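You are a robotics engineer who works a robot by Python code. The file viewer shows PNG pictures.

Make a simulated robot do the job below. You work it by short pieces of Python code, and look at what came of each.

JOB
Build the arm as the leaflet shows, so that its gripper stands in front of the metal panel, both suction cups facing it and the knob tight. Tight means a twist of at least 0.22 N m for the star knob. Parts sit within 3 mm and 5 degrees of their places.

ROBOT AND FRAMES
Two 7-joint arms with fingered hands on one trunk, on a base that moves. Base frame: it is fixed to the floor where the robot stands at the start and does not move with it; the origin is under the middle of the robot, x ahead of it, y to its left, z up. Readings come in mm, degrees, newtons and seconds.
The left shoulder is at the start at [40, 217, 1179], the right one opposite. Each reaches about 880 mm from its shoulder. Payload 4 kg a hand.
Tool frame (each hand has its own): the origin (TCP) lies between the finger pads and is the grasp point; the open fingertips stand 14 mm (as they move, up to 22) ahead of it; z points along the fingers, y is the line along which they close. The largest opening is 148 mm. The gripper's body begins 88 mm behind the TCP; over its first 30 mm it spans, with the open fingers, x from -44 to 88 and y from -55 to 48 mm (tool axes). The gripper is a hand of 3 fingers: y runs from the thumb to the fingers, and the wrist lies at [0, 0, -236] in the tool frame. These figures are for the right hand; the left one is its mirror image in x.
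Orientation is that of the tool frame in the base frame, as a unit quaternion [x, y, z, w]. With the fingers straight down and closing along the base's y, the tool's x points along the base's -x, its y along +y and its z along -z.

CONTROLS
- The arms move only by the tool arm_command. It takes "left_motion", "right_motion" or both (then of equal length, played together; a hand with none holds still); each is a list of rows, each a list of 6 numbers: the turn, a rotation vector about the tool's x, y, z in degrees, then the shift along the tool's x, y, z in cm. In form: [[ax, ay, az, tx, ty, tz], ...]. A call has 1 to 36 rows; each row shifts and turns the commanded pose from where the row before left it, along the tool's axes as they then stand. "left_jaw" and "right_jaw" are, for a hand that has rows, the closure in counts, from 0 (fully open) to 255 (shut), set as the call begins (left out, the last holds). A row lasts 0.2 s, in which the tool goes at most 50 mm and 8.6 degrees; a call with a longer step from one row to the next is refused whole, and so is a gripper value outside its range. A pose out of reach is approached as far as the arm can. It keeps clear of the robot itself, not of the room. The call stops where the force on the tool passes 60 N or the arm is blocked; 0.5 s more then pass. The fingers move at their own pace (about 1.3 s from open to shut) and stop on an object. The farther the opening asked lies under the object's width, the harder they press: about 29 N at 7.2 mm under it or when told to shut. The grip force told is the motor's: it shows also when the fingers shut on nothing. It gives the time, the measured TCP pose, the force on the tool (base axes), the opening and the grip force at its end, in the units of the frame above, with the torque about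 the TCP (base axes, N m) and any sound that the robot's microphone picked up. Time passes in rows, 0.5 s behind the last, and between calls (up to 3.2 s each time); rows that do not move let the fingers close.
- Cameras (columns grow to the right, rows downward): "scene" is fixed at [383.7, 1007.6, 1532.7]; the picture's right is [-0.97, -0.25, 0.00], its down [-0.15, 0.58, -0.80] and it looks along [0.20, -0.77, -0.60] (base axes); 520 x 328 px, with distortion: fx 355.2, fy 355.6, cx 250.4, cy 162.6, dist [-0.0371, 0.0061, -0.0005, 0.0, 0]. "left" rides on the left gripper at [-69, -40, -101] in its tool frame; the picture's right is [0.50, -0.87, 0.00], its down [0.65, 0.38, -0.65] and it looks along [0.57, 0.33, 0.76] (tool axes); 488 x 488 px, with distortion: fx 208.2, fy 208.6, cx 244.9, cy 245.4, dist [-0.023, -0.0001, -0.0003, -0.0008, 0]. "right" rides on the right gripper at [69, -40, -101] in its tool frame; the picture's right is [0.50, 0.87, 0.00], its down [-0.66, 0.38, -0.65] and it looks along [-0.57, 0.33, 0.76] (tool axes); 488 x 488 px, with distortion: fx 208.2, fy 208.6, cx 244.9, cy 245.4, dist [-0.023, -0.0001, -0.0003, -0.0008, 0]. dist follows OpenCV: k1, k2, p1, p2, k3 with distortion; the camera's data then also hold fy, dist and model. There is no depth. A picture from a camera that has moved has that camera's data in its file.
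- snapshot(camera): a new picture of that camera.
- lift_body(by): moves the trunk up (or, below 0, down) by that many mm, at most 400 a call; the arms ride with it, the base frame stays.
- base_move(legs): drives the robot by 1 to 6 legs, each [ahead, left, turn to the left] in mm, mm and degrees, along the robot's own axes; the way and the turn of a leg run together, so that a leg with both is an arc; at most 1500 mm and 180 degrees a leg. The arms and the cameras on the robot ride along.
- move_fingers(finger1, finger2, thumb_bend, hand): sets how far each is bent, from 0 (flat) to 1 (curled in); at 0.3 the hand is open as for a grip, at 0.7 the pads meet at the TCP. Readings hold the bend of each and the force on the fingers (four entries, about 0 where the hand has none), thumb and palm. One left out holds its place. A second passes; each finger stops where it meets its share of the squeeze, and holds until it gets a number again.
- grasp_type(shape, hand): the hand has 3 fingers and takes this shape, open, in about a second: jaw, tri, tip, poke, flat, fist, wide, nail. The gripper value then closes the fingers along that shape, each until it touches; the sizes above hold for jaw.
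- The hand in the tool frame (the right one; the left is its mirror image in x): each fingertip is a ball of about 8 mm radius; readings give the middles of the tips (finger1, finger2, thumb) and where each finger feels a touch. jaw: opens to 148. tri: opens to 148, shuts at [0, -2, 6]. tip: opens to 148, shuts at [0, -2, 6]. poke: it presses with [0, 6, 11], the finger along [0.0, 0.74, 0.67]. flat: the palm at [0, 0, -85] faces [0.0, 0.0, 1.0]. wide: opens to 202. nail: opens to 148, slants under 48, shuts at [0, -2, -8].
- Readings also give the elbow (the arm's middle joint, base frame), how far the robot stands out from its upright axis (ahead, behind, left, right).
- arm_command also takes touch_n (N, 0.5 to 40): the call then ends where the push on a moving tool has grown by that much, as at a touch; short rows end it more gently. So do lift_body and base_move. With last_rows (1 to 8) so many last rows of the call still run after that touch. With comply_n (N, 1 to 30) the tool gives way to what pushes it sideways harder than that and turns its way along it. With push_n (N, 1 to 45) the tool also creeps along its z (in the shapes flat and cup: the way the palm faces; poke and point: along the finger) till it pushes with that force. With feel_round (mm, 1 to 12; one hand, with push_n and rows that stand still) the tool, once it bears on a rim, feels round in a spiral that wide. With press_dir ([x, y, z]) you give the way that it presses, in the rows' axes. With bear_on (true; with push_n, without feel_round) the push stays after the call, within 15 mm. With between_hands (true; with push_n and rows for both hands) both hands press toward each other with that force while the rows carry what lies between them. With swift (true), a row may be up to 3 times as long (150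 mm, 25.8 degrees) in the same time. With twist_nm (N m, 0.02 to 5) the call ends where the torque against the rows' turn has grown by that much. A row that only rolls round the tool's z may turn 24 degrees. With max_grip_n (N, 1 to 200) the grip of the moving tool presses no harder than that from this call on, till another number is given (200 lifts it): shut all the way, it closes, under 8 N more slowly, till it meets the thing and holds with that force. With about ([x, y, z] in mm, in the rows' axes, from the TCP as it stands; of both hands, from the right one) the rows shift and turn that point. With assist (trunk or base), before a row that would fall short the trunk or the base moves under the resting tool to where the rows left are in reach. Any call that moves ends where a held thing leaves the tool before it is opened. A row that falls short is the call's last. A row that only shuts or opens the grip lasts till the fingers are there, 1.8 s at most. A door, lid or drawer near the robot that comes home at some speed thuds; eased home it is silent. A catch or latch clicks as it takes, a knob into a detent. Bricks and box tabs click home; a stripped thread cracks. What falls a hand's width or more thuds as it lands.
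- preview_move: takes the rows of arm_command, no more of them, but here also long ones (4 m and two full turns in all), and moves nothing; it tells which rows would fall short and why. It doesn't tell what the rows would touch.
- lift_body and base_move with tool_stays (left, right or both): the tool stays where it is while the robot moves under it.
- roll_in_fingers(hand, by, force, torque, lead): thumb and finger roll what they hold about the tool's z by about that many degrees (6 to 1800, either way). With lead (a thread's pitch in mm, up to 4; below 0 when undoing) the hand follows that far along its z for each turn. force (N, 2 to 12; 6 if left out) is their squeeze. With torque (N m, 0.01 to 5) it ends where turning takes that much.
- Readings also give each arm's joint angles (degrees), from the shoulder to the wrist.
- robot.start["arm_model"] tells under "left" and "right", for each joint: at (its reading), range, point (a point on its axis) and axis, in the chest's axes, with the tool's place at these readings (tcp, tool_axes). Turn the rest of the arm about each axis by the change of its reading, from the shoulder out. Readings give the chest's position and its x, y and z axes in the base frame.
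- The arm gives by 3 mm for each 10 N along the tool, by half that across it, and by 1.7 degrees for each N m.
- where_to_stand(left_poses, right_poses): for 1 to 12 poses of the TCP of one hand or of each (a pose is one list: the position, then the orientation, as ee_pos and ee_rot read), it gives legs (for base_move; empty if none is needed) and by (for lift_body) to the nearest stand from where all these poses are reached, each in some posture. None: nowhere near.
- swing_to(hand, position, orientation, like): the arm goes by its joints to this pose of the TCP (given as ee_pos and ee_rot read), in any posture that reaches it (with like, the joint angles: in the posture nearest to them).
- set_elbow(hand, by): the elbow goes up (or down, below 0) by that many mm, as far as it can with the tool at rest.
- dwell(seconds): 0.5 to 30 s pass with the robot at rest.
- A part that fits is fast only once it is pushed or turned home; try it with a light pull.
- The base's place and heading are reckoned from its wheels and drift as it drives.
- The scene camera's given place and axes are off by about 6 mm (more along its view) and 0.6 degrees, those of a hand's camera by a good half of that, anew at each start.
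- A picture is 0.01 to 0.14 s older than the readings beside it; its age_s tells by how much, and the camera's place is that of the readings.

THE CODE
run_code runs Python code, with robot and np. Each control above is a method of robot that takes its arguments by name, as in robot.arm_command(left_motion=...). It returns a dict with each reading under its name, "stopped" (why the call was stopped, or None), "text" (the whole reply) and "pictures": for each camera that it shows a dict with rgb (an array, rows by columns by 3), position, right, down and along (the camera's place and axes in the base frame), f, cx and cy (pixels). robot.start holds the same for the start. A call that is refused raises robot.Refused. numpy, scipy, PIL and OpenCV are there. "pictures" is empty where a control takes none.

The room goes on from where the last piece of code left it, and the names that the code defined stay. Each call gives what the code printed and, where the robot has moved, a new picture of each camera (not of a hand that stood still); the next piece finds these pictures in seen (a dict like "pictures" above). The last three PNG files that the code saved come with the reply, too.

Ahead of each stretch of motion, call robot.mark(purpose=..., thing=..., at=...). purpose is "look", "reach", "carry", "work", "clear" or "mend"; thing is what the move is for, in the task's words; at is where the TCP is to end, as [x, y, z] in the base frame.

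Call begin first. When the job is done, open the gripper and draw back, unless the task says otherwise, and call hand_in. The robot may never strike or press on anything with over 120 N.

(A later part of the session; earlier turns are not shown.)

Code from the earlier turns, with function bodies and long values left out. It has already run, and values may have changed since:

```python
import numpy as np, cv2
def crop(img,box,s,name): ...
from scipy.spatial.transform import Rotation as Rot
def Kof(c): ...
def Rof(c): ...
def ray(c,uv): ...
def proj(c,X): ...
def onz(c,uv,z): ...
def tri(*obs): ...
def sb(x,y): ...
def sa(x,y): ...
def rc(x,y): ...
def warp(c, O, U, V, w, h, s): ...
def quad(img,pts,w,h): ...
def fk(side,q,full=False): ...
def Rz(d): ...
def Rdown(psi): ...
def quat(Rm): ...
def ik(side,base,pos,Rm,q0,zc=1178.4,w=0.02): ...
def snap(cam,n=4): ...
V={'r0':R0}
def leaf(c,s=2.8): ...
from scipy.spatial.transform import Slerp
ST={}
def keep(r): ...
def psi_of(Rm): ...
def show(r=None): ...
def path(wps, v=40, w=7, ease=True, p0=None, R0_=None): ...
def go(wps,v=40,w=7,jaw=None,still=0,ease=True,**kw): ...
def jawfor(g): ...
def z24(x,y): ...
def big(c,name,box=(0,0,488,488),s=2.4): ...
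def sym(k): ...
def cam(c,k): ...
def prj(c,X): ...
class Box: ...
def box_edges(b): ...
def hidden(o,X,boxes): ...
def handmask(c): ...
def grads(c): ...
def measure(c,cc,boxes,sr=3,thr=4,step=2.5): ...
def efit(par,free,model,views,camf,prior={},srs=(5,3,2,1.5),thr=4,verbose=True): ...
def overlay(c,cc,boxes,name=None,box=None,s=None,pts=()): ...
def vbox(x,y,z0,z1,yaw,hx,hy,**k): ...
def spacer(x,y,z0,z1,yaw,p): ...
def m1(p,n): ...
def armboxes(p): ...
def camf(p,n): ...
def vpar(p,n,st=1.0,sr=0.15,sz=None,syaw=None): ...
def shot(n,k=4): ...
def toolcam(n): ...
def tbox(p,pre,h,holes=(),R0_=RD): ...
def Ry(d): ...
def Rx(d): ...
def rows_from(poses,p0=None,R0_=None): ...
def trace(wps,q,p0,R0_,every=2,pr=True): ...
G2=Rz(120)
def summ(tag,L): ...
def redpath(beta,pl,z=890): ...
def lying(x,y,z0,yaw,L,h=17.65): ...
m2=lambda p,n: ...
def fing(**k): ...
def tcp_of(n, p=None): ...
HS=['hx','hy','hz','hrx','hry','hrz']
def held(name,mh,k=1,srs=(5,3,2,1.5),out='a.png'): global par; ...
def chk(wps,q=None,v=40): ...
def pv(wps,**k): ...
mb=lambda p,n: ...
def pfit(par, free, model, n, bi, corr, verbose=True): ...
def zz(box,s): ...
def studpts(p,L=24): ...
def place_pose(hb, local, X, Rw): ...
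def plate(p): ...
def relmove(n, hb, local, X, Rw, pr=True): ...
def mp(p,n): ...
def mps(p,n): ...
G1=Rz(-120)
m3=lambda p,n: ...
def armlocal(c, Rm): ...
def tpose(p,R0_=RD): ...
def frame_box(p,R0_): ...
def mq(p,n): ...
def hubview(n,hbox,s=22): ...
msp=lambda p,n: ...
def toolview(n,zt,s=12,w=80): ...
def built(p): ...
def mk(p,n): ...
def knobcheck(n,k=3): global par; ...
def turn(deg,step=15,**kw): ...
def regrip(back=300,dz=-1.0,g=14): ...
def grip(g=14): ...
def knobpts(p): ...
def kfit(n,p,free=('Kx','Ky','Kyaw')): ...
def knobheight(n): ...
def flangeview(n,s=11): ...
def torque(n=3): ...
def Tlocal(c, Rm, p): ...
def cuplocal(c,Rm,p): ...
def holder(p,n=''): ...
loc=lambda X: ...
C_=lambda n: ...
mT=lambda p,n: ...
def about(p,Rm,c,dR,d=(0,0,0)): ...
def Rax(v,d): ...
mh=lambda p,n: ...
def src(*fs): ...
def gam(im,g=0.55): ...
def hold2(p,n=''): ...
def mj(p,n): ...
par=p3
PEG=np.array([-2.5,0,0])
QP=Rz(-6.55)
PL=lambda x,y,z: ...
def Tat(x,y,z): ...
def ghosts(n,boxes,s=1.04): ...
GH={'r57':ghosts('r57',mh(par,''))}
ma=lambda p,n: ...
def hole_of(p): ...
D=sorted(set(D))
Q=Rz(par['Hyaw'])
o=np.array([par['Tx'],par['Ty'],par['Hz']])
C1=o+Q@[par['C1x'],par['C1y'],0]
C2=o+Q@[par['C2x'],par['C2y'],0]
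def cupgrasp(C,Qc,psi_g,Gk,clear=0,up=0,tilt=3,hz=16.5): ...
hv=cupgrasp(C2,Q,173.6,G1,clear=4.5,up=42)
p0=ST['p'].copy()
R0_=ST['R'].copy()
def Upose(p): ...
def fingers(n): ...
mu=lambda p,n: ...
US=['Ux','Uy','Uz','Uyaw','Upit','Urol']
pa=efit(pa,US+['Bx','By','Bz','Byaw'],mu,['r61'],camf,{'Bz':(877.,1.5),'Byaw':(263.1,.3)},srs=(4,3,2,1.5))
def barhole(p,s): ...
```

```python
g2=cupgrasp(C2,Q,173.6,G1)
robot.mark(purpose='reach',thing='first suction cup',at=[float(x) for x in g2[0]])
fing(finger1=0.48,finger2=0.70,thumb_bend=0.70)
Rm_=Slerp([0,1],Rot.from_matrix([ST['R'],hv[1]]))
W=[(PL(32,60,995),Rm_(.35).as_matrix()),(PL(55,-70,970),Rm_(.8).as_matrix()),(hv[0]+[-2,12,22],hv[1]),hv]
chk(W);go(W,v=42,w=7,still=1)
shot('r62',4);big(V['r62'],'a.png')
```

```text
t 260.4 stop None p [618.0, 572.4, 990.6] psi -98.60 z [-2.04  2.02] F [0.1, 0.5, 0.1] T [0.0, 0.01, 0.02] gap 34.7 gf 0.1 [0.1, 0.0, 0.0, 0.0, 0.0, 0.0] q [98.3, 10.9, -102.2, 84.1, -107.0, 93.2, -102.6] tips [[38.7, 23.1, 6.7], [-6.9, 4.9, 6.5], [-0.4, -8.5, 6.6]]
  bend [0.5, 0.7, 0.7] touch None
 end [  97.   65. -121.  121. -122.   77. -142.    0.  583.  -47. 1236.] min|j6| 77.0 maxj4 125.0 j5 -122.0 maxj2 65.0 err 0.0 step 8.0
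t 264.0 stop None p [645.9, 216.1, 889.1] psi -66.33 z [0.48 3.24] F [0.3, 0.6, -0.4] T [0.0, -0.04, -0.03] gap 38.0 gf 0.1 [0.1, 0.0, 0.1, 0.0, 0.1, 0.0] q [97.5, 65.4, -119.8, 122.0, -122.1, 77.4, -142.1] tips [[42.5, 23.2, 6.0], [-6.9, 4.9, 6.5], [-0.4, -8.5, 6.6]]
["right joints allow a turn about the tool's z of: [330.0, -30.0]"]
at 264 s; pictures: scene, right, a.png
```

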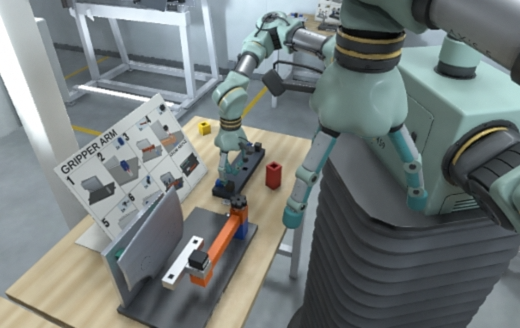

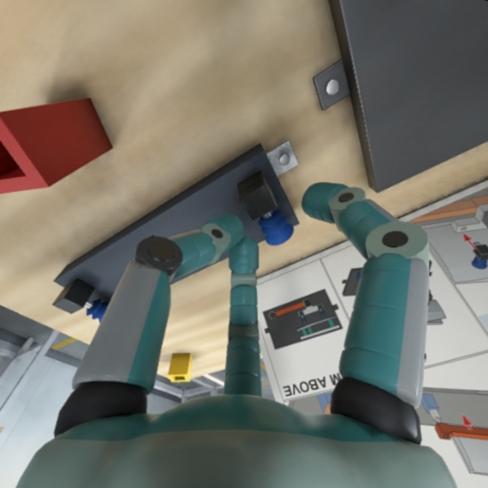

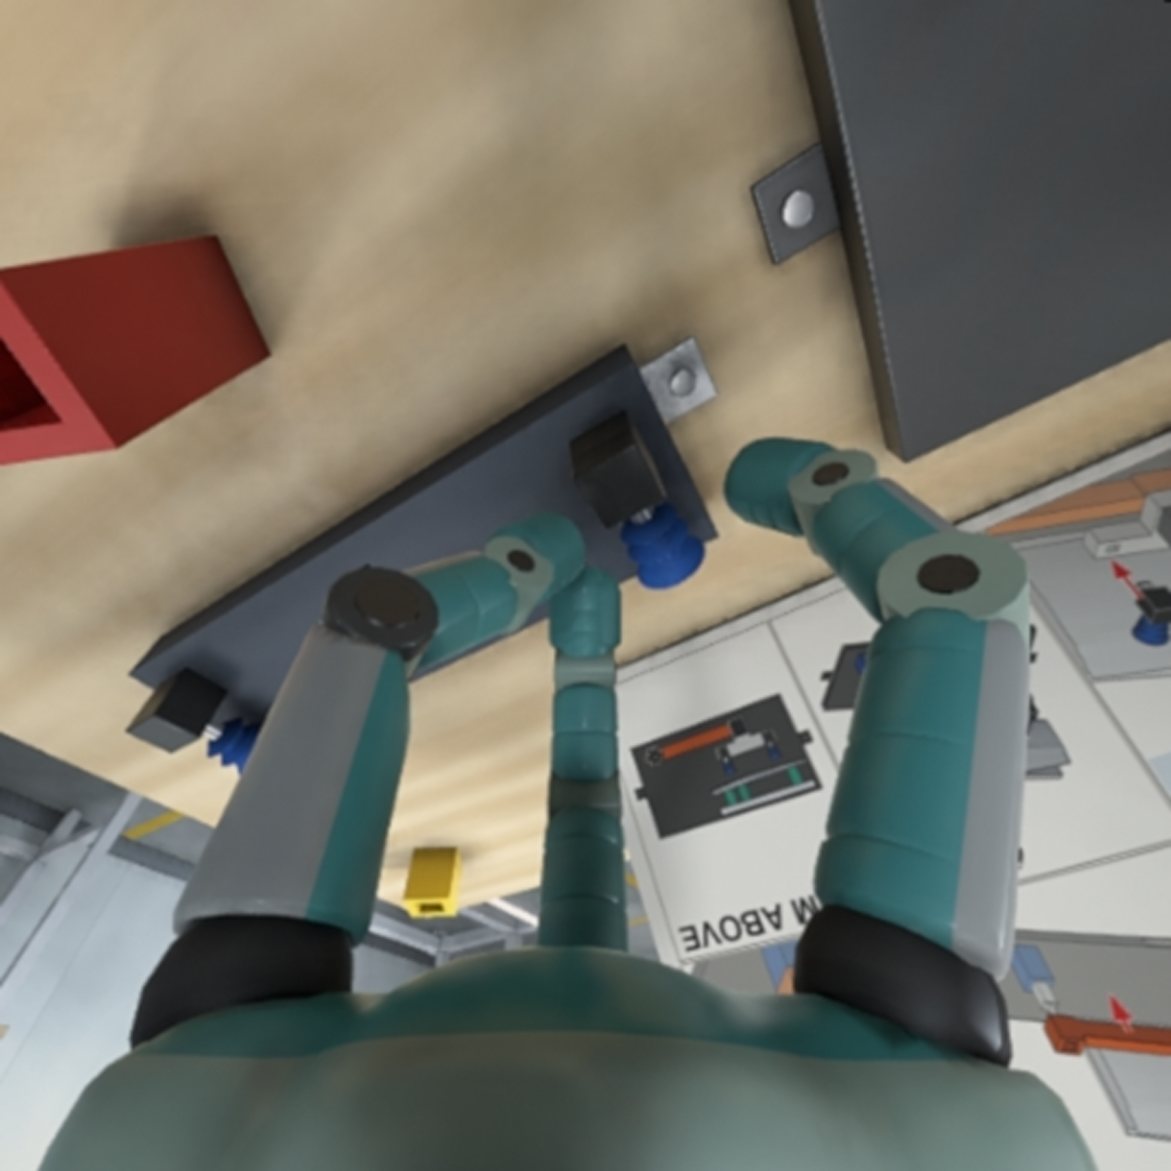

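```python
def holder0(p,n=''):
    Q=Rz(p['Hyaw']);o=np.array([p['Tx'],p['Ty'],p['Hz']]);hc=o+Q@np.array([p['Hcx'],p['Hcy'],0])
    return [vbox(hc[0],hc[1],p['Hz']-p['Hth'],p['Hz'],p['Hyaw'],p['Hhx'],p['Hhy'])]+cuplocal(o+Q@np.array([p['C1x'],p['C1y'],0]),Q,p)+cuplocal(o+Q@np.array([p['C2x'],p['C2y'],0]),Q,p)+GH.get(n,[])
GH['r62']=fingers('r62')
def gview(n,g=.55):
    c=dict(V[n]);c.pop('_g',None);c['rgb']=gam(c['rgb'],g);return c
V['r62g']=gview('r62');GH['r62g']=GH['r62']
ph=efit(par,['Tx','Ty','Hz','Hyaw'],holder0,['r62g'],camf,{'Hz':(827.1,1.5)},srs=(4,3,2,1.5),thr=3)
overlay(V['r62g'],camf(ph,'r62g'),holder0(ph,'r62g'),'a.png',(215,130,325,255),8)
Qh=Rz(ph['Hyaw']);C2m=np.array([ph['Tx'],ph['Ty'],ph['Hz']])+Qh@[ph['C2x'],ph['C2y'],0];print(C2m,tcp_of('r62')[0],ST['p'])
```

```text
Tx=635.88(0.23)  Ty=118.65(0.08)  Hz=828.79(0.46)  Hyaw=-6.33(0.10)
{'r62g': (121, 0.33)}
[646.55 232.13 828.79] [645.72 216.7  890.02] [645.9 216.1 889.1]
at 264 s; pictures: a.png
```

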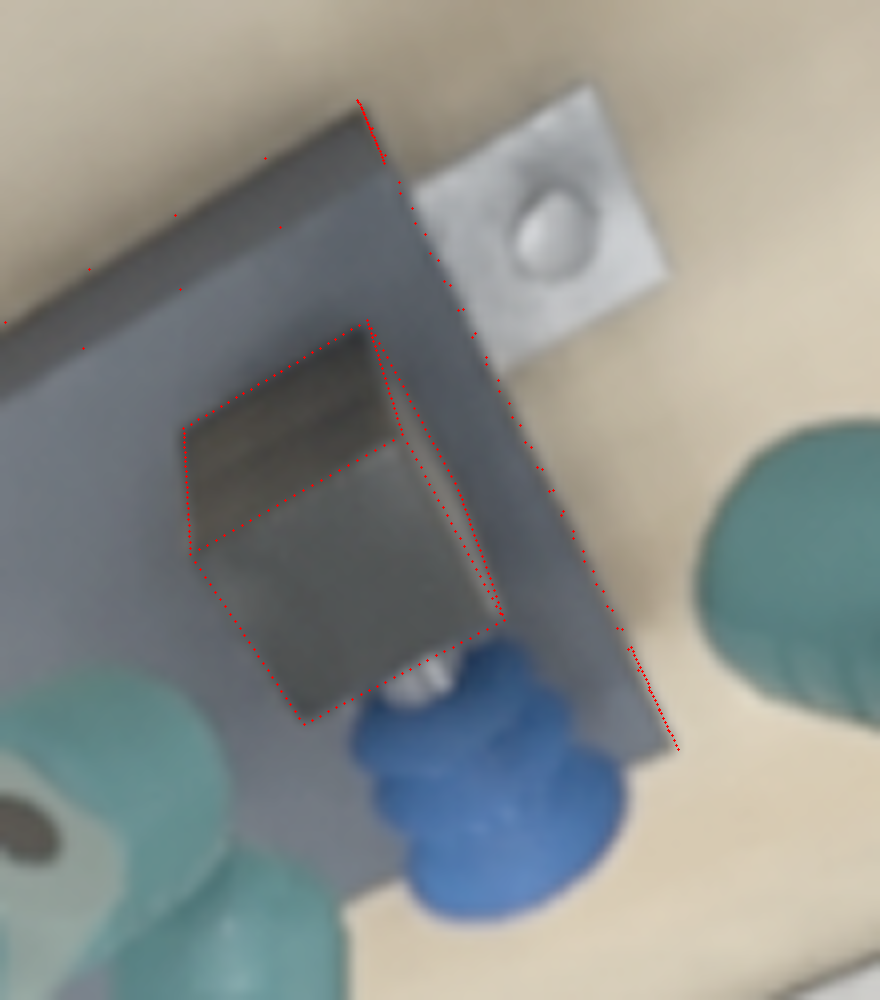

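```python
def rel(n,pose):
    pt,Rt=tcp_of(n);return ST['p']+(pose[0]-pt),pose[1]@Rt.T@ST['R']
tg=rel('r62',cupgrasp(C2m,Qh,ph['Hyaw']+180,G1,clear=4))
go([(tg[0]+[0,0,24],tg[1]),tg],v=9,w=3,touch_n=3,still=1)
shot('r63',4);V['r63g']=gview('r63');GH['r63g']=fingers('r63')
ph=efit(ph,['Tx','Ty','Hz','Hyaw'],holder0,['r63g'],camf,{'Hz':(828,1.5)},srs=(4,3,2,1.5),thr=3)
overlay(V['r63g'],camf(ph,'r63g'),holder0(ph,'r63g'),'a.png',(205,130,335,280),7)
Qh=Rz(ph['Hyaw']);C2m=np.array([ph['Tx'],ph['Ty'],ph['Hz']])+Qh@[ph['C2x'],ph['C2y'],0]
pt,Rt=tcp_of('r63');Gm=Rt@G1.T;print(C2m,pt,'block middle in grip frame',Gm.T@(C2m+[0,0,16.5]-pt),'tips',np.array(V['r63']['tips'])@G1.T)
```

```text
t 266.2 stop None p [645.9, 215.9, 851.9] psi -66.33 z [0.48 3.24] F [-0.7, 0.3, -0.2] T [0.0, 0.01, 0.02] gap 38.0 gf 0.1 [0.0, 0.0, 0.1, 0.0, 0.1, 0.0] q [91.7, 64.1, -120.4, 119.7, -125.0, 72.4, -139.3] tips [[42.5, 23.2, 6.0], [-6.9, 4.9, 6.5], [-0.4, -8.5, 6.6]]
["right joints allow a turn about the tool's z of: [350.0, -40.0]"]
Tx=635.29(0.34)  Ty=118.41(0.09)  Hz=829.24(0.43)  Hyaw=-6.52(0.12)
{'r63g': (123, 0.38)}
[646.32 231.85 829.24] [644.18 215.38 852.2 ] block middle in grip frame [  0.32 -16.22   7.36] tips [[ -1.16 -48.41   6.  ]
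 [  7.69   3.53   6.5 ]
 [ -7.16   4.6    6.6 ]]
at 266 s; pictures: scene, right, a.png
```

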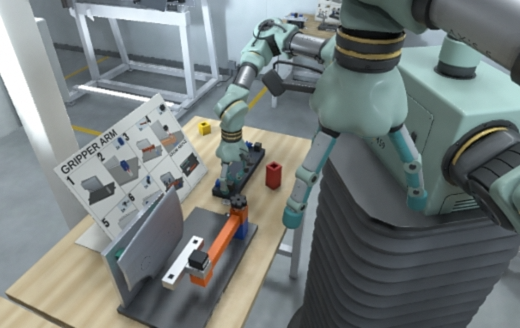

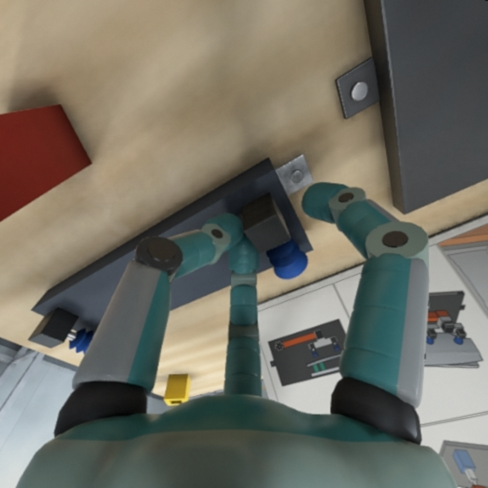

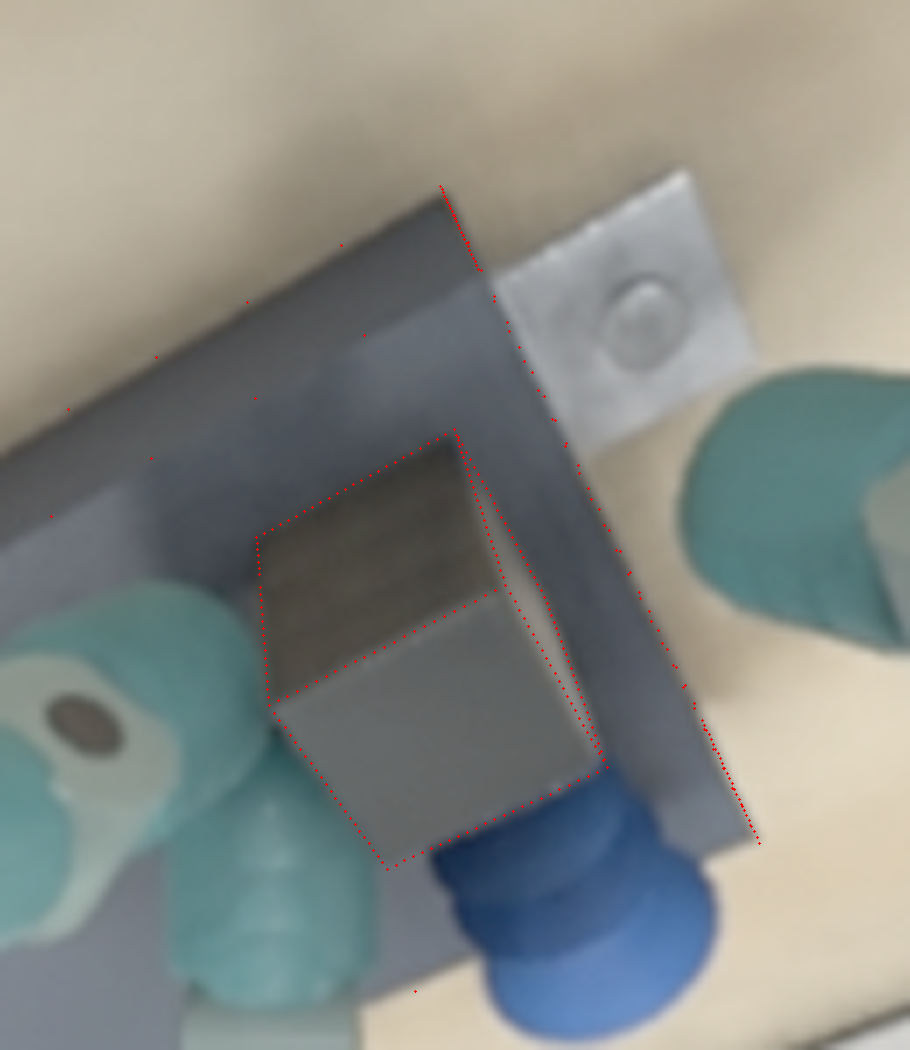

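```python
tg=rel('r63',cupgrasp(C2m,Qh,ph['Hyaw']+180,G1,clear=0))
print(tg[0]-ST['p'])
go([tg],v=2.5,w=3,touch_n=3,still=1,ease=False);print(ST['r'].get('right_touch'))
fing(finger1=0.70)
shot('r64',4);V['r64g']=gview('r64');GH['r64g']=fingers('r64')
print(np.array(V['r64']['tips'])@G1.T)
overlay(V['r64g'],camf(ph,'r64g'),holder0(ph,'r64g'),'a.png',(195,130,325,280),7)
```

```text
[ 0.82  4.88 -0.51]
t 267.4 stop None p [646.0, 219.7, 850.9] psi -66.33 z [0.48 3.24] F [-0.3, -1.4, 1.1] T [-0.02, 0.0, -0.01] gap 37.7 gf 0.1 [0.0, 0.1, 0.0, 0.0, 0.0, 0.0] q [91.4, 63.3, -120.1, 119.4, -125.0, 72.3, -138.7] tips [[42.5, 23.2, 6.0], [-6.9, 3.5, 6.4], [0.3, -7.9, 4.8]]
["right joints allow a turn about the tool's z of: [350.0, -40.0]"]
None
t 268.8 stop None p [646.3, 220.1, 851.4] psi -66.33 z [0.48 3.24] F [-0.5, -0.1, 2.4] T [0.04, -0.03, -0.01] gap 19.6 gf 6.5 [6.3, 3.3, 0.0, 0.1, 3.8, 0.0] q [91.4, 63.3, -120.1, 119.5, -125.0, 72.3, -138.7] tips [[24.0, 13.7, 11.0], [-7.8, 2.7, 7.8], [-0.8, -9.4, 7.5]]
  bend [0.57, 0.69, 0.7] touch [[19.5, 10.3, 10.7], [-3.6, 4.7, 7.8], [4.1, -5.7, 7.4]]
[[ -0.14 -27.63  11.  ]
 [  6.24   5.4    7.8 ]
 [ -7.74   5.39   7.5 ]]
at 269 s; pictures: scene, right, a.png
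```

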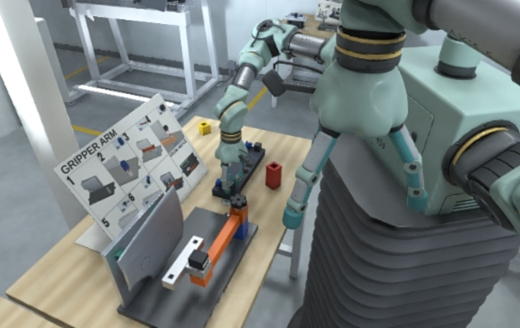

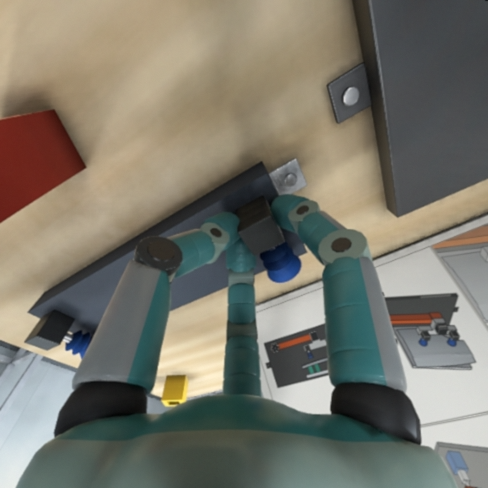

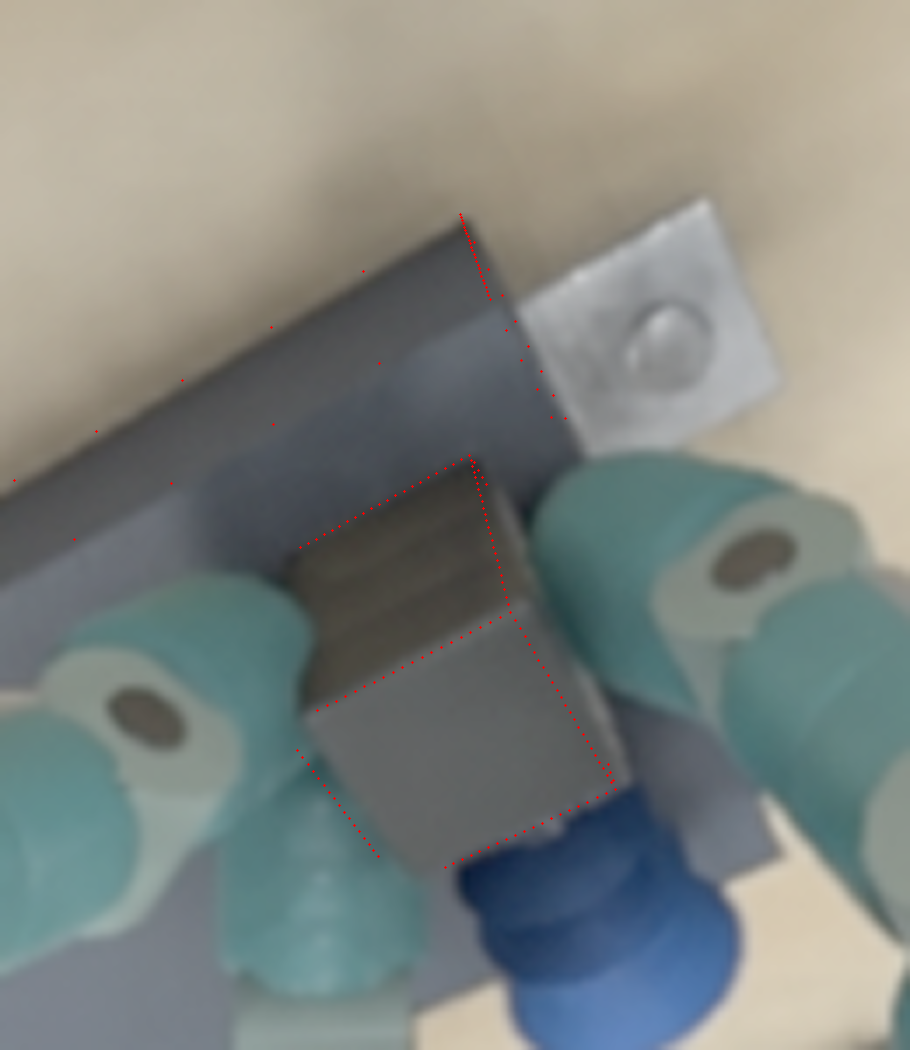

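```python
robot.mark(purpose='carry',thing='first suction cup onto the crossbar',at=[626.,520.,948.])
go([(ST['p']+[0,0,28],ST['R'])],v=5,w=3,touch_n=5,still=1)
shot('r65',6);V['r65g']=gview('r65')
pt,Rt=tcp_of('r64');RC=Rt.T@Qh;c0=Rt.T@(C2m-pt);print(RC,c0)
pc=dict(par);pc.update(hx=c0[0],hy=c0[1],hz=c0[2],hrx=0,hry=0,hrz=0)
def fingers_t(n):
    pt,Rt=tcp_of(n);return [Box(Rt.T@(b.c-pt),Rt.T@b.R,b.h-[1.5,1.5,1.5],ghost=True) for b in fingers(n)]
mc=lambda p,n:cuplocal(*tpose(p,RC),p)+GH.get(n,[])
n=toolcam('r65g');GH[n]=fingers_t('r65')
overlay(V[n],camf(pc,n),mc(pc,n),'b.png',(195,150,325,300),7)
pc=efit(pc,HS,mc,[n],camf,{},srs=(4,3,2,1.5),thr=3)
overlay(V[n],camf(pc,n),mc(pc,n),'a.png',(195,150,325,300),7)
V['s65']=snap('scene',4);crop(gam(V['s65']['rgb'],.7),(200,150,260,210),14,'c.png')
```

```text
t 270.8 stop None p [645.7, 220.8, 877.5] psi -66.39 z [0.51 3.09] F [0.4, -0.2, -0.1] T [-0.01, 0.01, -0.02] gap 19.1 gf 8.3 [7.7, 3.8, 0.1, 0.0, 5.3, 0.0] q [95.3, 64.4, -119.3, 121.4, -123.1, 76.3, -140.8] tips [[25.6, 15.2, 12.4], [-6.8, 6.3, 5.9], [-0.7, -5.6, 5.0]]
["right joints allow a turn about the tool's z of: [350.0, -40.0]"]
[[-0.51  0.86  0.05]
 [ 0.86  0.5   0.03]
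 [ 0.    0.06 -1.  ]] [ 8.21  5.15 24.48]
hx=9.66(0.30)  hy=6.01(0.24)  hz=21.67(0.48)  hrx=3.28(0.34)  hry=-5.20(0.60)  hrz=-2.90(0.92)
{'r65gt': (41, 0.17)}
at 271 s; pictures: scene, right, b.png, a.png, c.png
```

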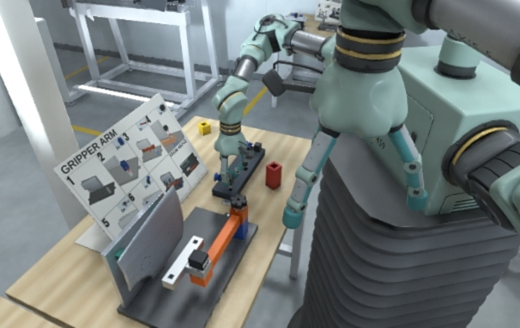

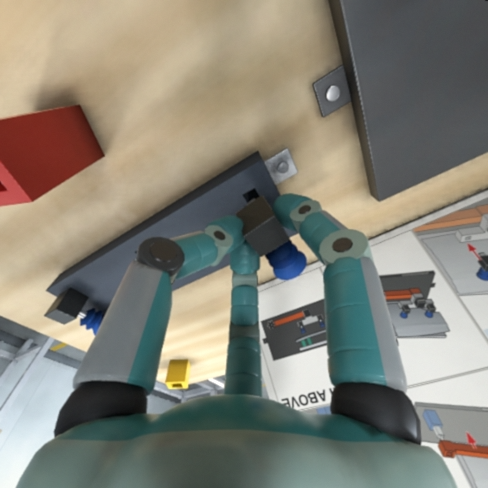

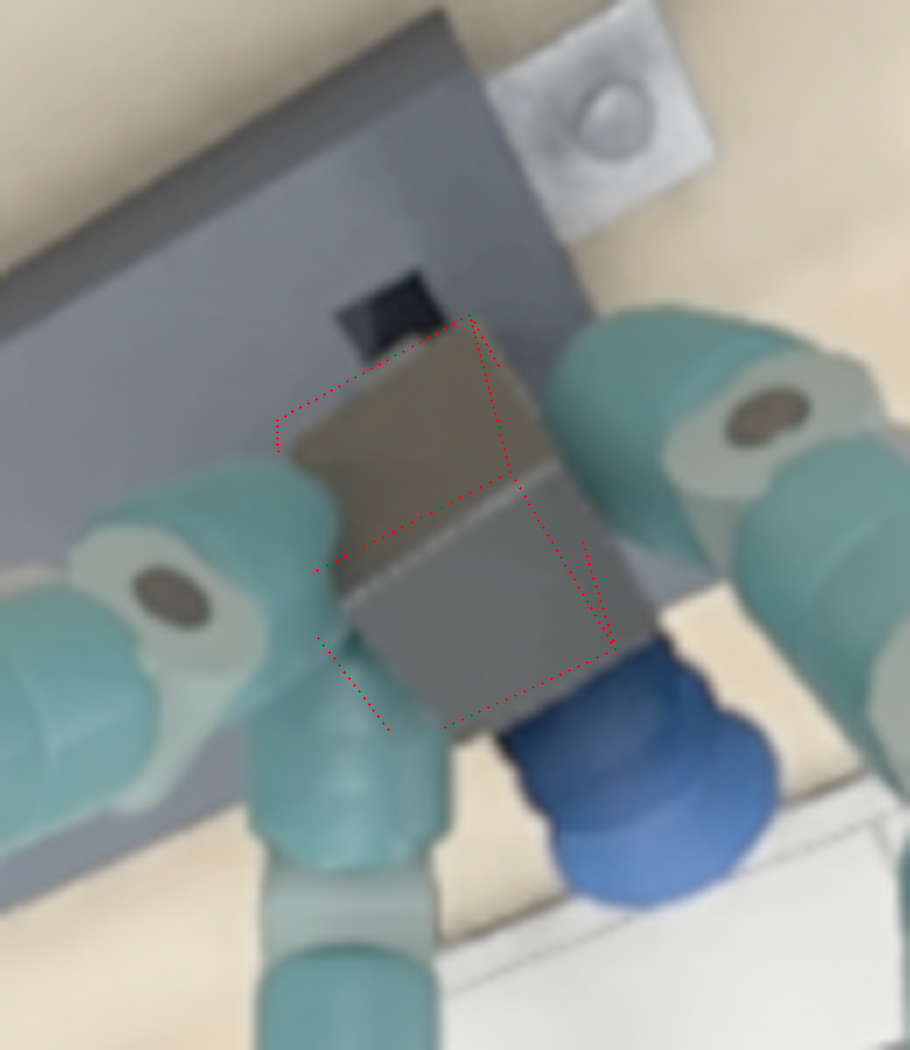

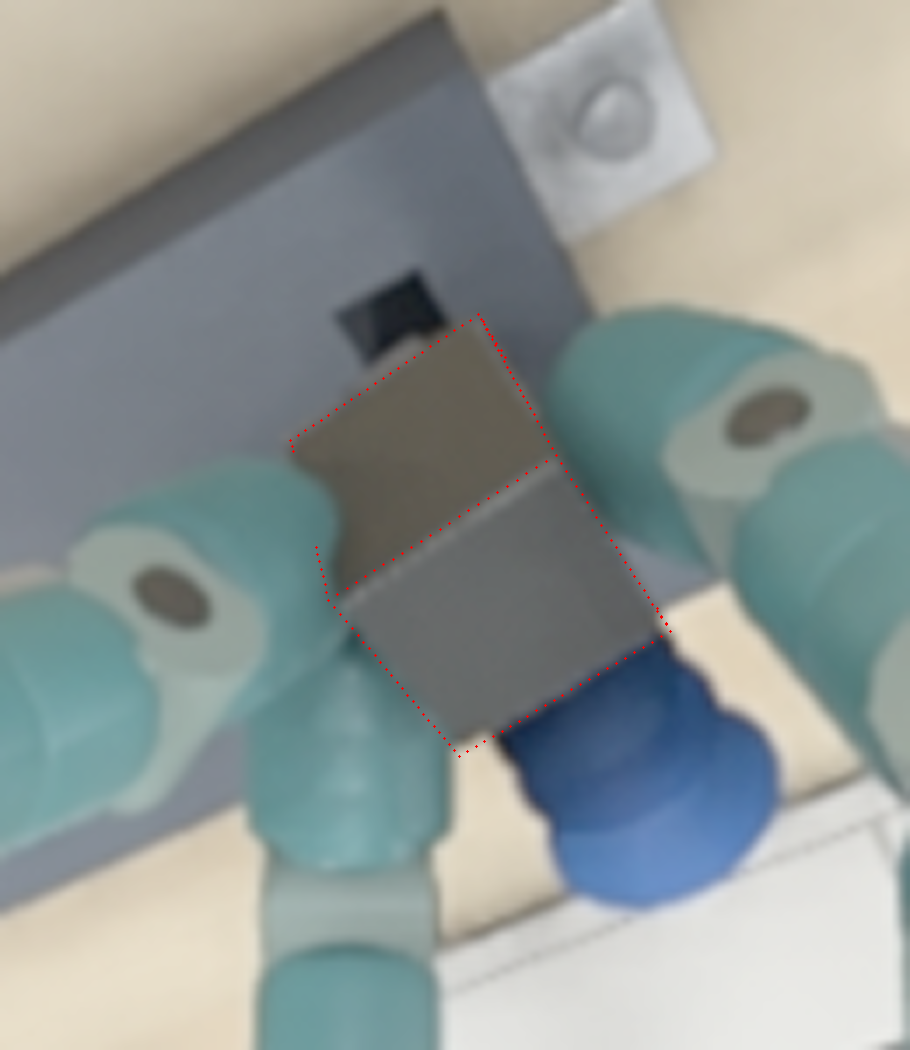

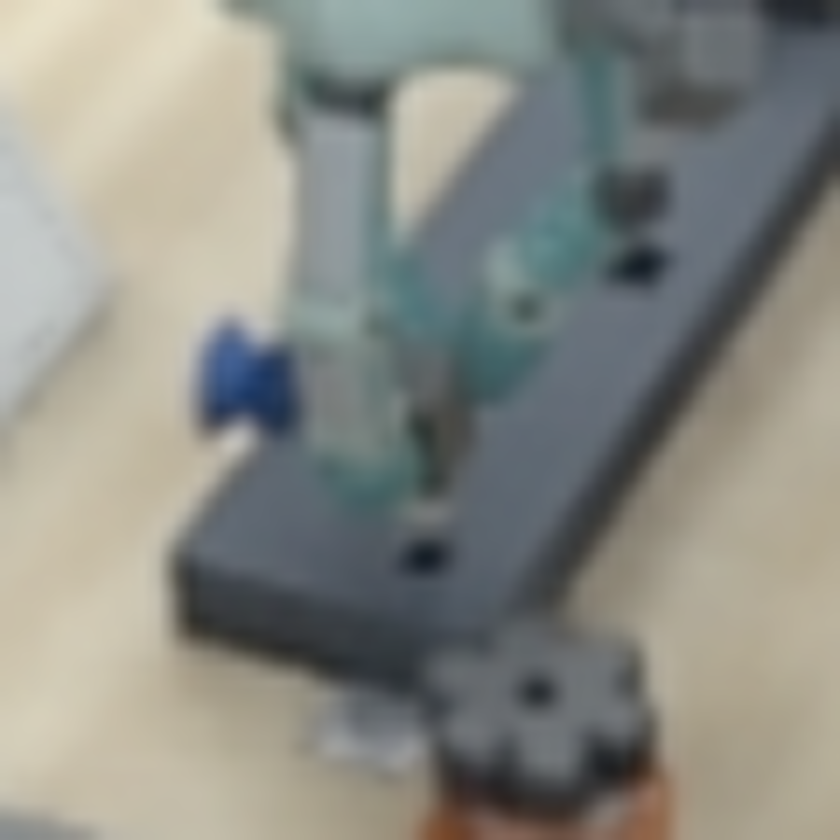

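```python
def holder1(p,n=''):
    Q=Rz(p['Hyaw']);o=np.array([p['Tx'],p['Ty'],p['Hz']]);hc=o+Q@np.array([p['Hcx'],p['Hcy'],0])
    hol=[(-2.5-p['Hcx'],-p['Hcy'],8.45),(p['C2x']-p['Hcx'],p['C2y']-p['Hcy'],p['Sh'])]
    B=[vbox(hc[0],hc[1],p['Hz']-p['Hth'],p['Hz'],p['Hyaw'],p['Hhx'],p['Hhy'],holes=hol)]+cuplocal(o+Q@np.array([p['C1x'],p['C1y'],0]),Q,p)
    if n[:3] in('r53','r56','r62','r63'): B+=cuplocal(o+Q@np.array([p['C2x'],p['C2y'],0]),Q,p)
    return B+GH.get(n,[])
def toworld(n,B,g=.7):
    pt,Rt=tcp_of(n);return [Box(pt+Rt@b.c,Rt@b.R,np.array(b.h)+g,ghost=True) for b in B]
GH['r65g']=fingers('r65')+toworld('r65',cuplocal(*tpose(pc,RC),pc),1.5)
V['r56g']=gview('r56');GH['r56g']=toworld('r56',mh(par,''))+fingers('r56')
p5=dict(ph);p5['Sh']=5.5
vs=['r56g','r62g','r63g','r65g']
offs=[n+'_%d'%i for n in vs for i in range(6)]
for k in offs:p5[k]=0
pr={k:(0,1. if int(k[-1])<3 else .15) for k in offs}
p5=efit(p5,['Tx','Ty','Hz','Hyaw','Hcx','Hcy','Hhx','Hhy','Hth','C1x','C1y','C2x','C2y','Sh','Cl','Cw','Ch']+offs,holder1,vs,camf,dict(pr,Hcy=(0,.01)),srs=(3,2,1.5),thr=3)
overlay(V['r65g'],camf(p5,'r65g'),holder1(p5,'r65g'),'a.png',(195,130,325,280),7)
overlay(V['r63g'],camf(p5,'r63g'),holder1(p5,'r63g'),'b.png',(195,130,325,280),7)
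crop(V['r65g']['rgb'],(228,182,278,232),20,'c.png')
```

```text
Tx=635.68(0.67)  Ty=115.45(1.40)  Hz=827.68(1.77)  Hyaw=-6.62(0.08)  Hcx=13.18(0.37)  Hcy=0.00(0.01)  Hhx=37.73(0.41)  Hhy=136.12(1.39)  Hth=24.00(0.49)  C1x=-2.13(0.33)  C1y=-116.77(1.43)  C2x=-2.12(0.31)  C2y=116.64(1.19)  Sh=5.69(0.19)  Cl=10.68(0.12)  Cw=10.62(0.14)  Ch=27.73(0.37)  r56g_0=0.04(0.53)  r56g_1=0.40(0.77)  r56g_2=1.29(1.04)  r56g_3=-0.43(0.16)  r56g_4=0.06(0.11)  r56g_5=-0.06(0.09)  r62g_0=-0.08(0.43)  r62g_1=-0.03(0.48)  r62g_2=-0.40(0.66)  r62g_3=0.00(0.08)  r62g_4=-0.03(0.09)  r62g_5=-0.01(0.08)  r63g_0=-0.11(0.44)  r63g_1=0.20(0.48)  r63g_2=-0.94(0.79)  r63g_3=-0.00(0.08)  r63g_4=-0.08(0.13)  r63g_5=0.09(0.10)  r65g_0=0.15(0.45)  r65g_1=-0.95(0.59)  r65g_2=0.34(0.65)  r65g_3=0.02(0.10)  r65g_4=-0.03(0.10)  r65g_5=-0.00(0.08)
{'r56g': (103, 0.29), 'r62g': (122, 0.19), 'r63g': (123, 0.15), 'r65g': (40, 0.08)}
at 271 s; pictures: a.png, b.png, c.png
```

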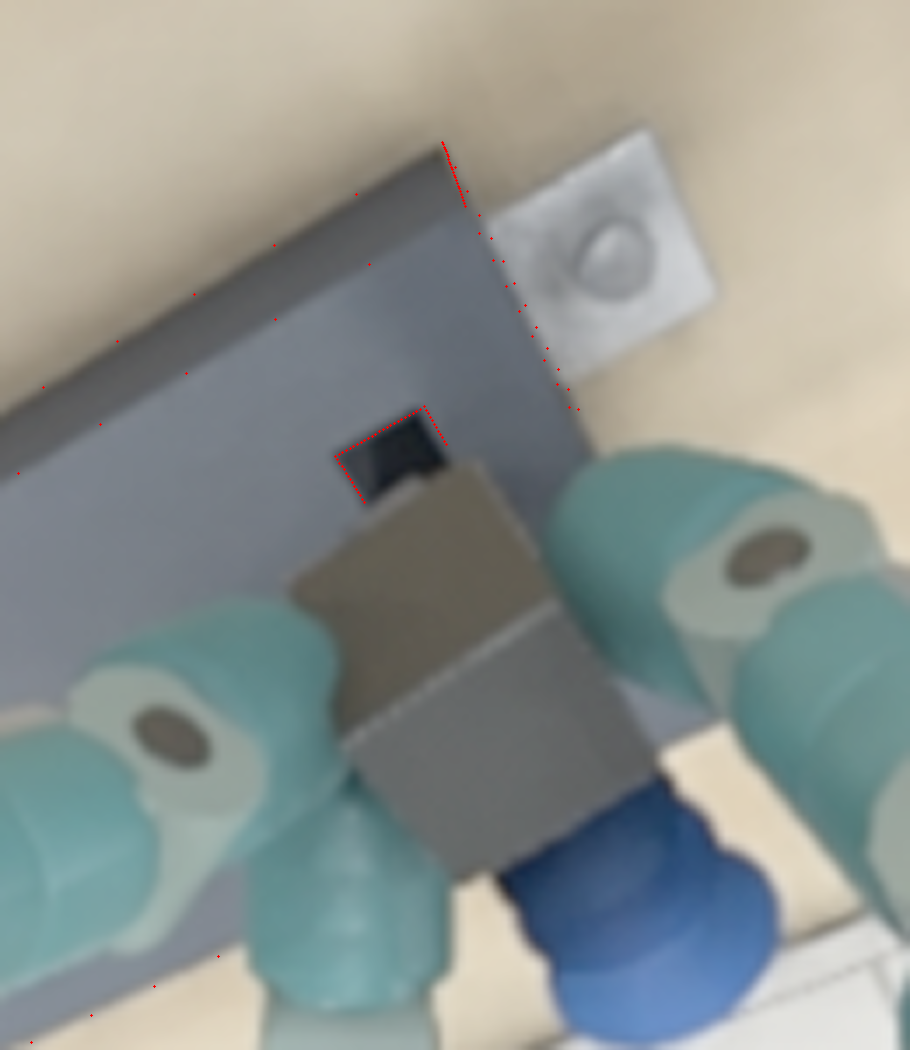

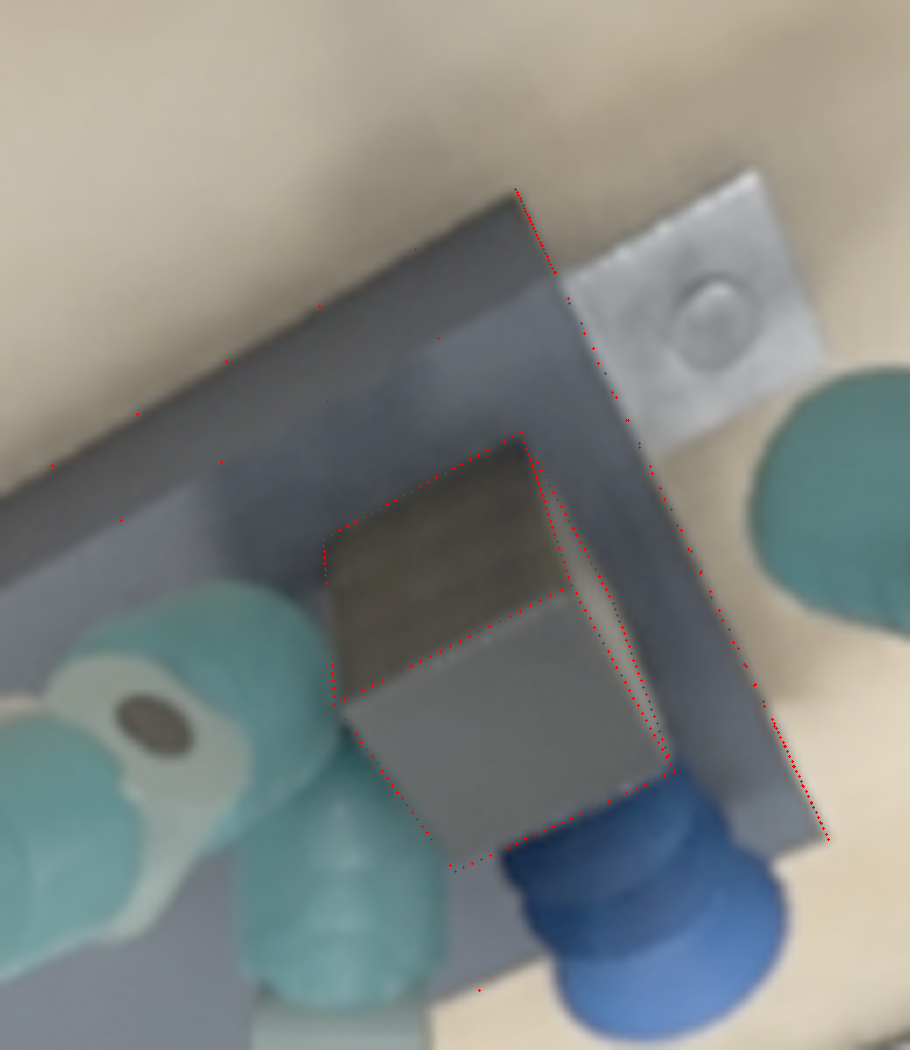

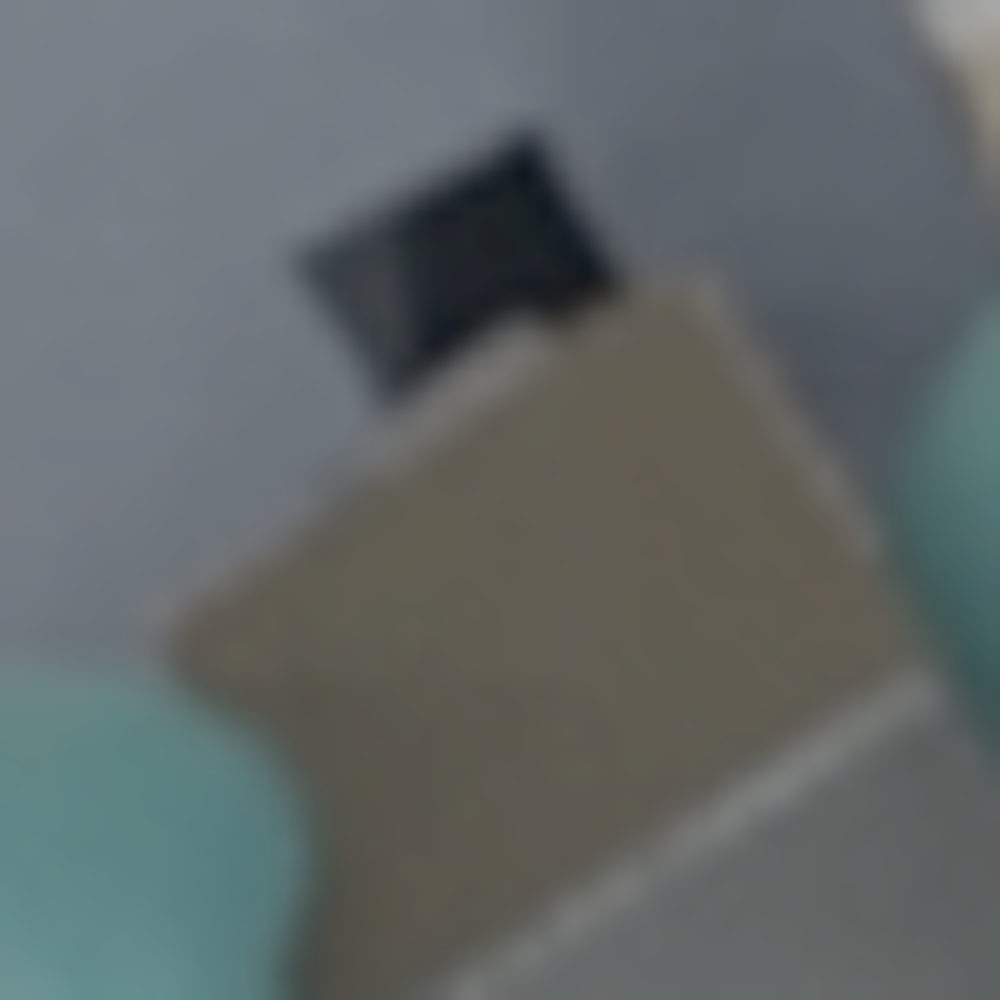

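```python
def cup2(c,Rm,p):
    return cuplocal(c,Rm,p)+[Box(c+Rm@np.array([0,0,-p['Pl']/2]),Rm,(4.9,4.9,p['Pl']/2))]
mc=lambda p,n:cup2(*tpose(p,RC),p)+GH.get(n,[])
pc.update(Cl=10.68,Cw=10.62,Ch=27.73,Pl=16)
n='r65gt'
for prior_ in ({},{'hz':(24.5,.5)}):
    q=efit(pc,HS+['Pl'],mc,[n],camf,prior_,srs=(3,2,1.5,1.5),thr=2)
    c_,R_=tpose(q,RC);pt,Rt=tcp_of('r65')
    print('peg tip world',pt+Rt@(c_+R_@[0,0,-q['Pl']]),'axis',(Rt@R_[:,2]*57.3),'yaw',np.degrees(np.arctan2(*(Rt@R_[:,0])[1::-1])))
    print('tips in cup frame',(np.array(V['r65']['tips'])-c_)@R_)
    overlay(V[n],camf(q,n),mc(q,n),'a.png' if prior_ else 'b.png',(220,180,300,270),12)
print(ST['r'].get('right_touch'))
if ST['r'].get('right_touch'): print((np.array(ST['r']['right_touch'])-c_)@R_)
```

```text
hx=8.35(0.29)  hy=6.43(0.25)  hz=23.09(0.49)  hrx=4.50(0.36)  hry=-6.26(0.48)  hrz=-1.39(0.80)  Pl=16.13(0.73)
{'r65gt': (46, 0.19)}
peg tip world [647.05 230.97 839.65] axis [ 1.43  7.68 56.77] yaw -5.208336081670187
tips in cup frame [[ -0.85  16.97  14.15]
 [  6.97 -16.34  14.47]
 [ -6.41 -16.9   15.08]]
hx=8.05(0.28)  hy=6.68(0.24)  hz=23.72(0.49)  hrx=4.67(0.35)  hry=-6.25(0.47)  hrz=-1.24(0.79)  Pl=16.52(0.70)
{'r65gt': (46, 0.2)}
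peg tip world [647.34 230.76 838.63] axis [ 1.61  7.74 56.76] yaw -5.360864378090164
tips in cup frame [[ -1.31  16.97  14.8 ]
 [  6.59 -16.33  15.1 ]
 [ -6.79 -16.92  15.67]]
[[20.3, 13.1, 10.8], [-3.2, 7.1, 8.9], [4.1, -3.8, 6.8]]
[[ -0.59  11.11  15.3 ]
 [  5.59 -12.29  12.81]
 [ -7.52 -11.6   14.85]]
at 271 s; pictures: b.png, a.png
```

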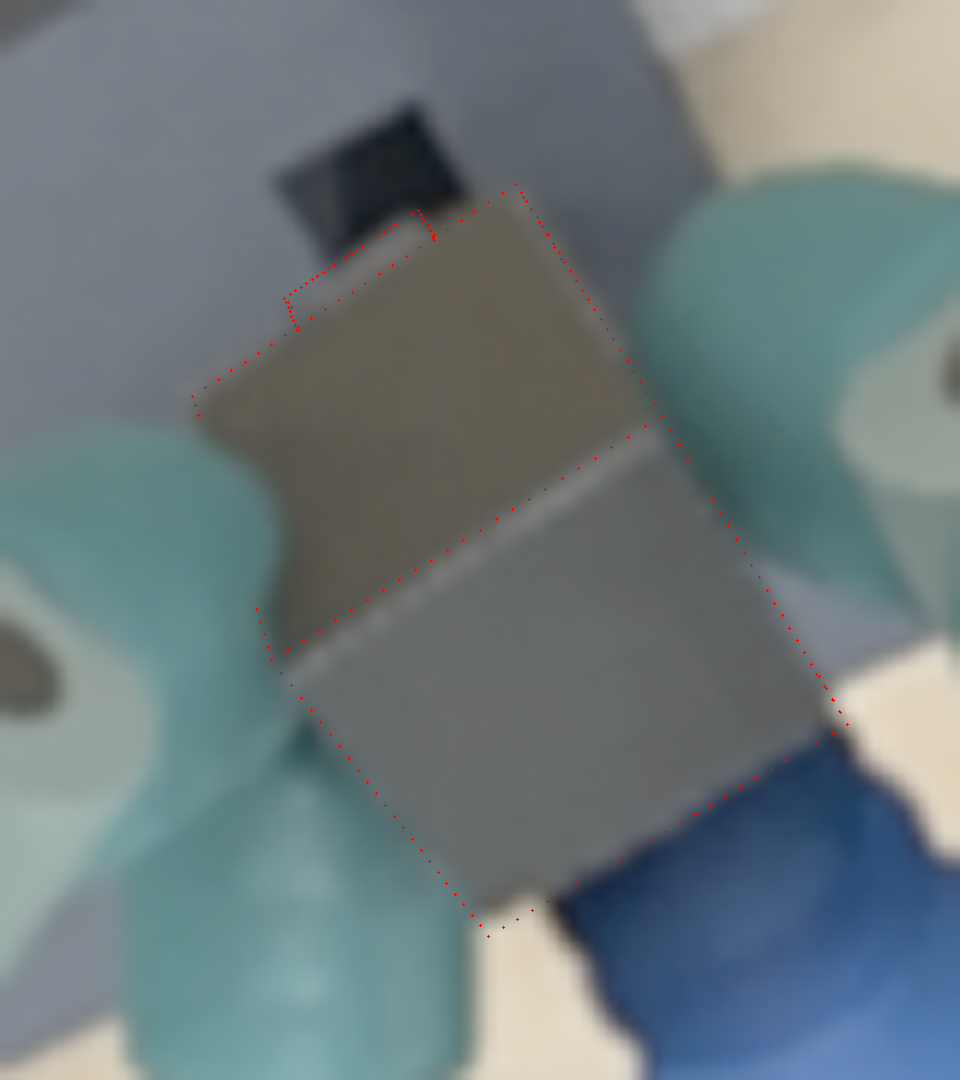

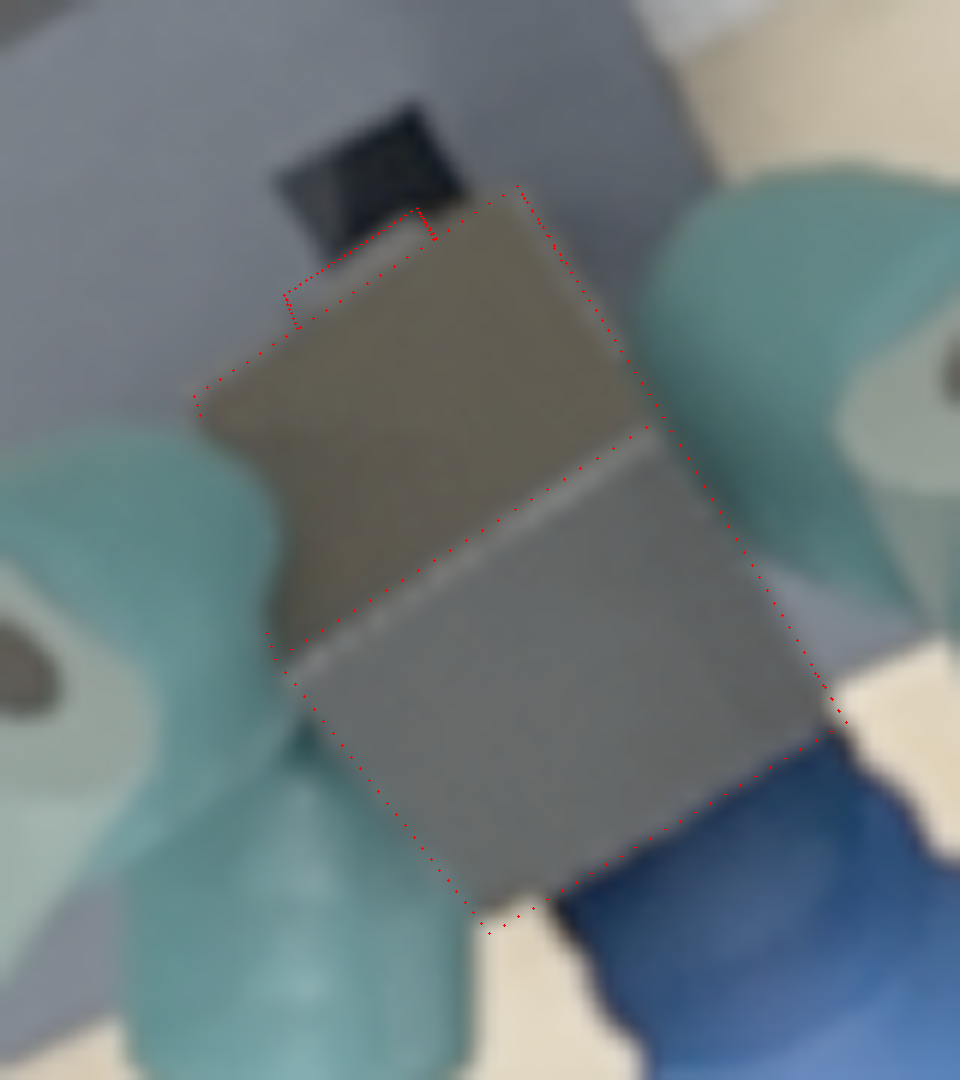

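```python
pc=q;hc=frame_box(pc,RC);O=np.zeros(3)
Xh,Ru=barhole(pa,-1);Xh=Xh+[0.5,0,1.2];Rw=Rz(-6.6)@Ry(1)
def Cat(X,f=1):
    p_,R_=place_pose(hc,O,X,Rw);R2=Slerp([0,1],Rot.from_matrix([ST['R'],R_]))(f).as_matrix();return np.array(X)-R2@hc.c,R2
W=[Cat(PL(84,-128,890),.15),Cat(PL(48,-30,960),.6),Cat(PL(37,85,968),.95),Cat(Xh+[0,0,28])]
print([w[0] for w in W]);chk(W)
robot.mark(purpose='carry',thing='first suction cup onto the crossbar',at=[float(x) for x in Cat(Xh)[0]])
go(W,v=32,w=5,still=1)
shot('r66',6);V['r66g']=gview('r66');big(V['r66'],'a.png')
n=toolcam('r66g');GH[n]=fingers_t('r66');overlay(V[n],camf(pc,n),mc(pc,n),'b.png',(220,180,300,270),12)
```

```text
[array([636.67, 239.98, 912.87]), array([611.86, 340.09, 982.09]), array([613.86, 454.58, 989.42]), array([624.02, 516.42, 973.96])]
 end [  96.   24. -103.  102. -113.   80. -122.    0.  647.  199. 1260.] min|j6| 77.0 maxj4 127.0 j5 -122.0 maxj2 63.0 err 0.0 step 5.0
t 274.7 stop None p [624.7, 517.1, 975.1] psi -67.48 z [ 1.15 10.75] F [0.2, -0.7, -0.3] T [0.0, 0.0, 0.01] gap 19.2 gf 8.7 [7.7, 3.7, 0.1, 0.0, 5.4, 0.0] q [97.6, 24.9, -103.4, 103.1, -112.5, 80.6, -121.8] tips [[25.6, 15.2, 12.4], [-6.8, 6.3, 5.9], [-0.7, -5.6, 5.0]]
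["right joints allow a turn about the tool's z of: [330.0, -50.0]"]
at 275 s; pictures: scene, right, a.png, b.png
```

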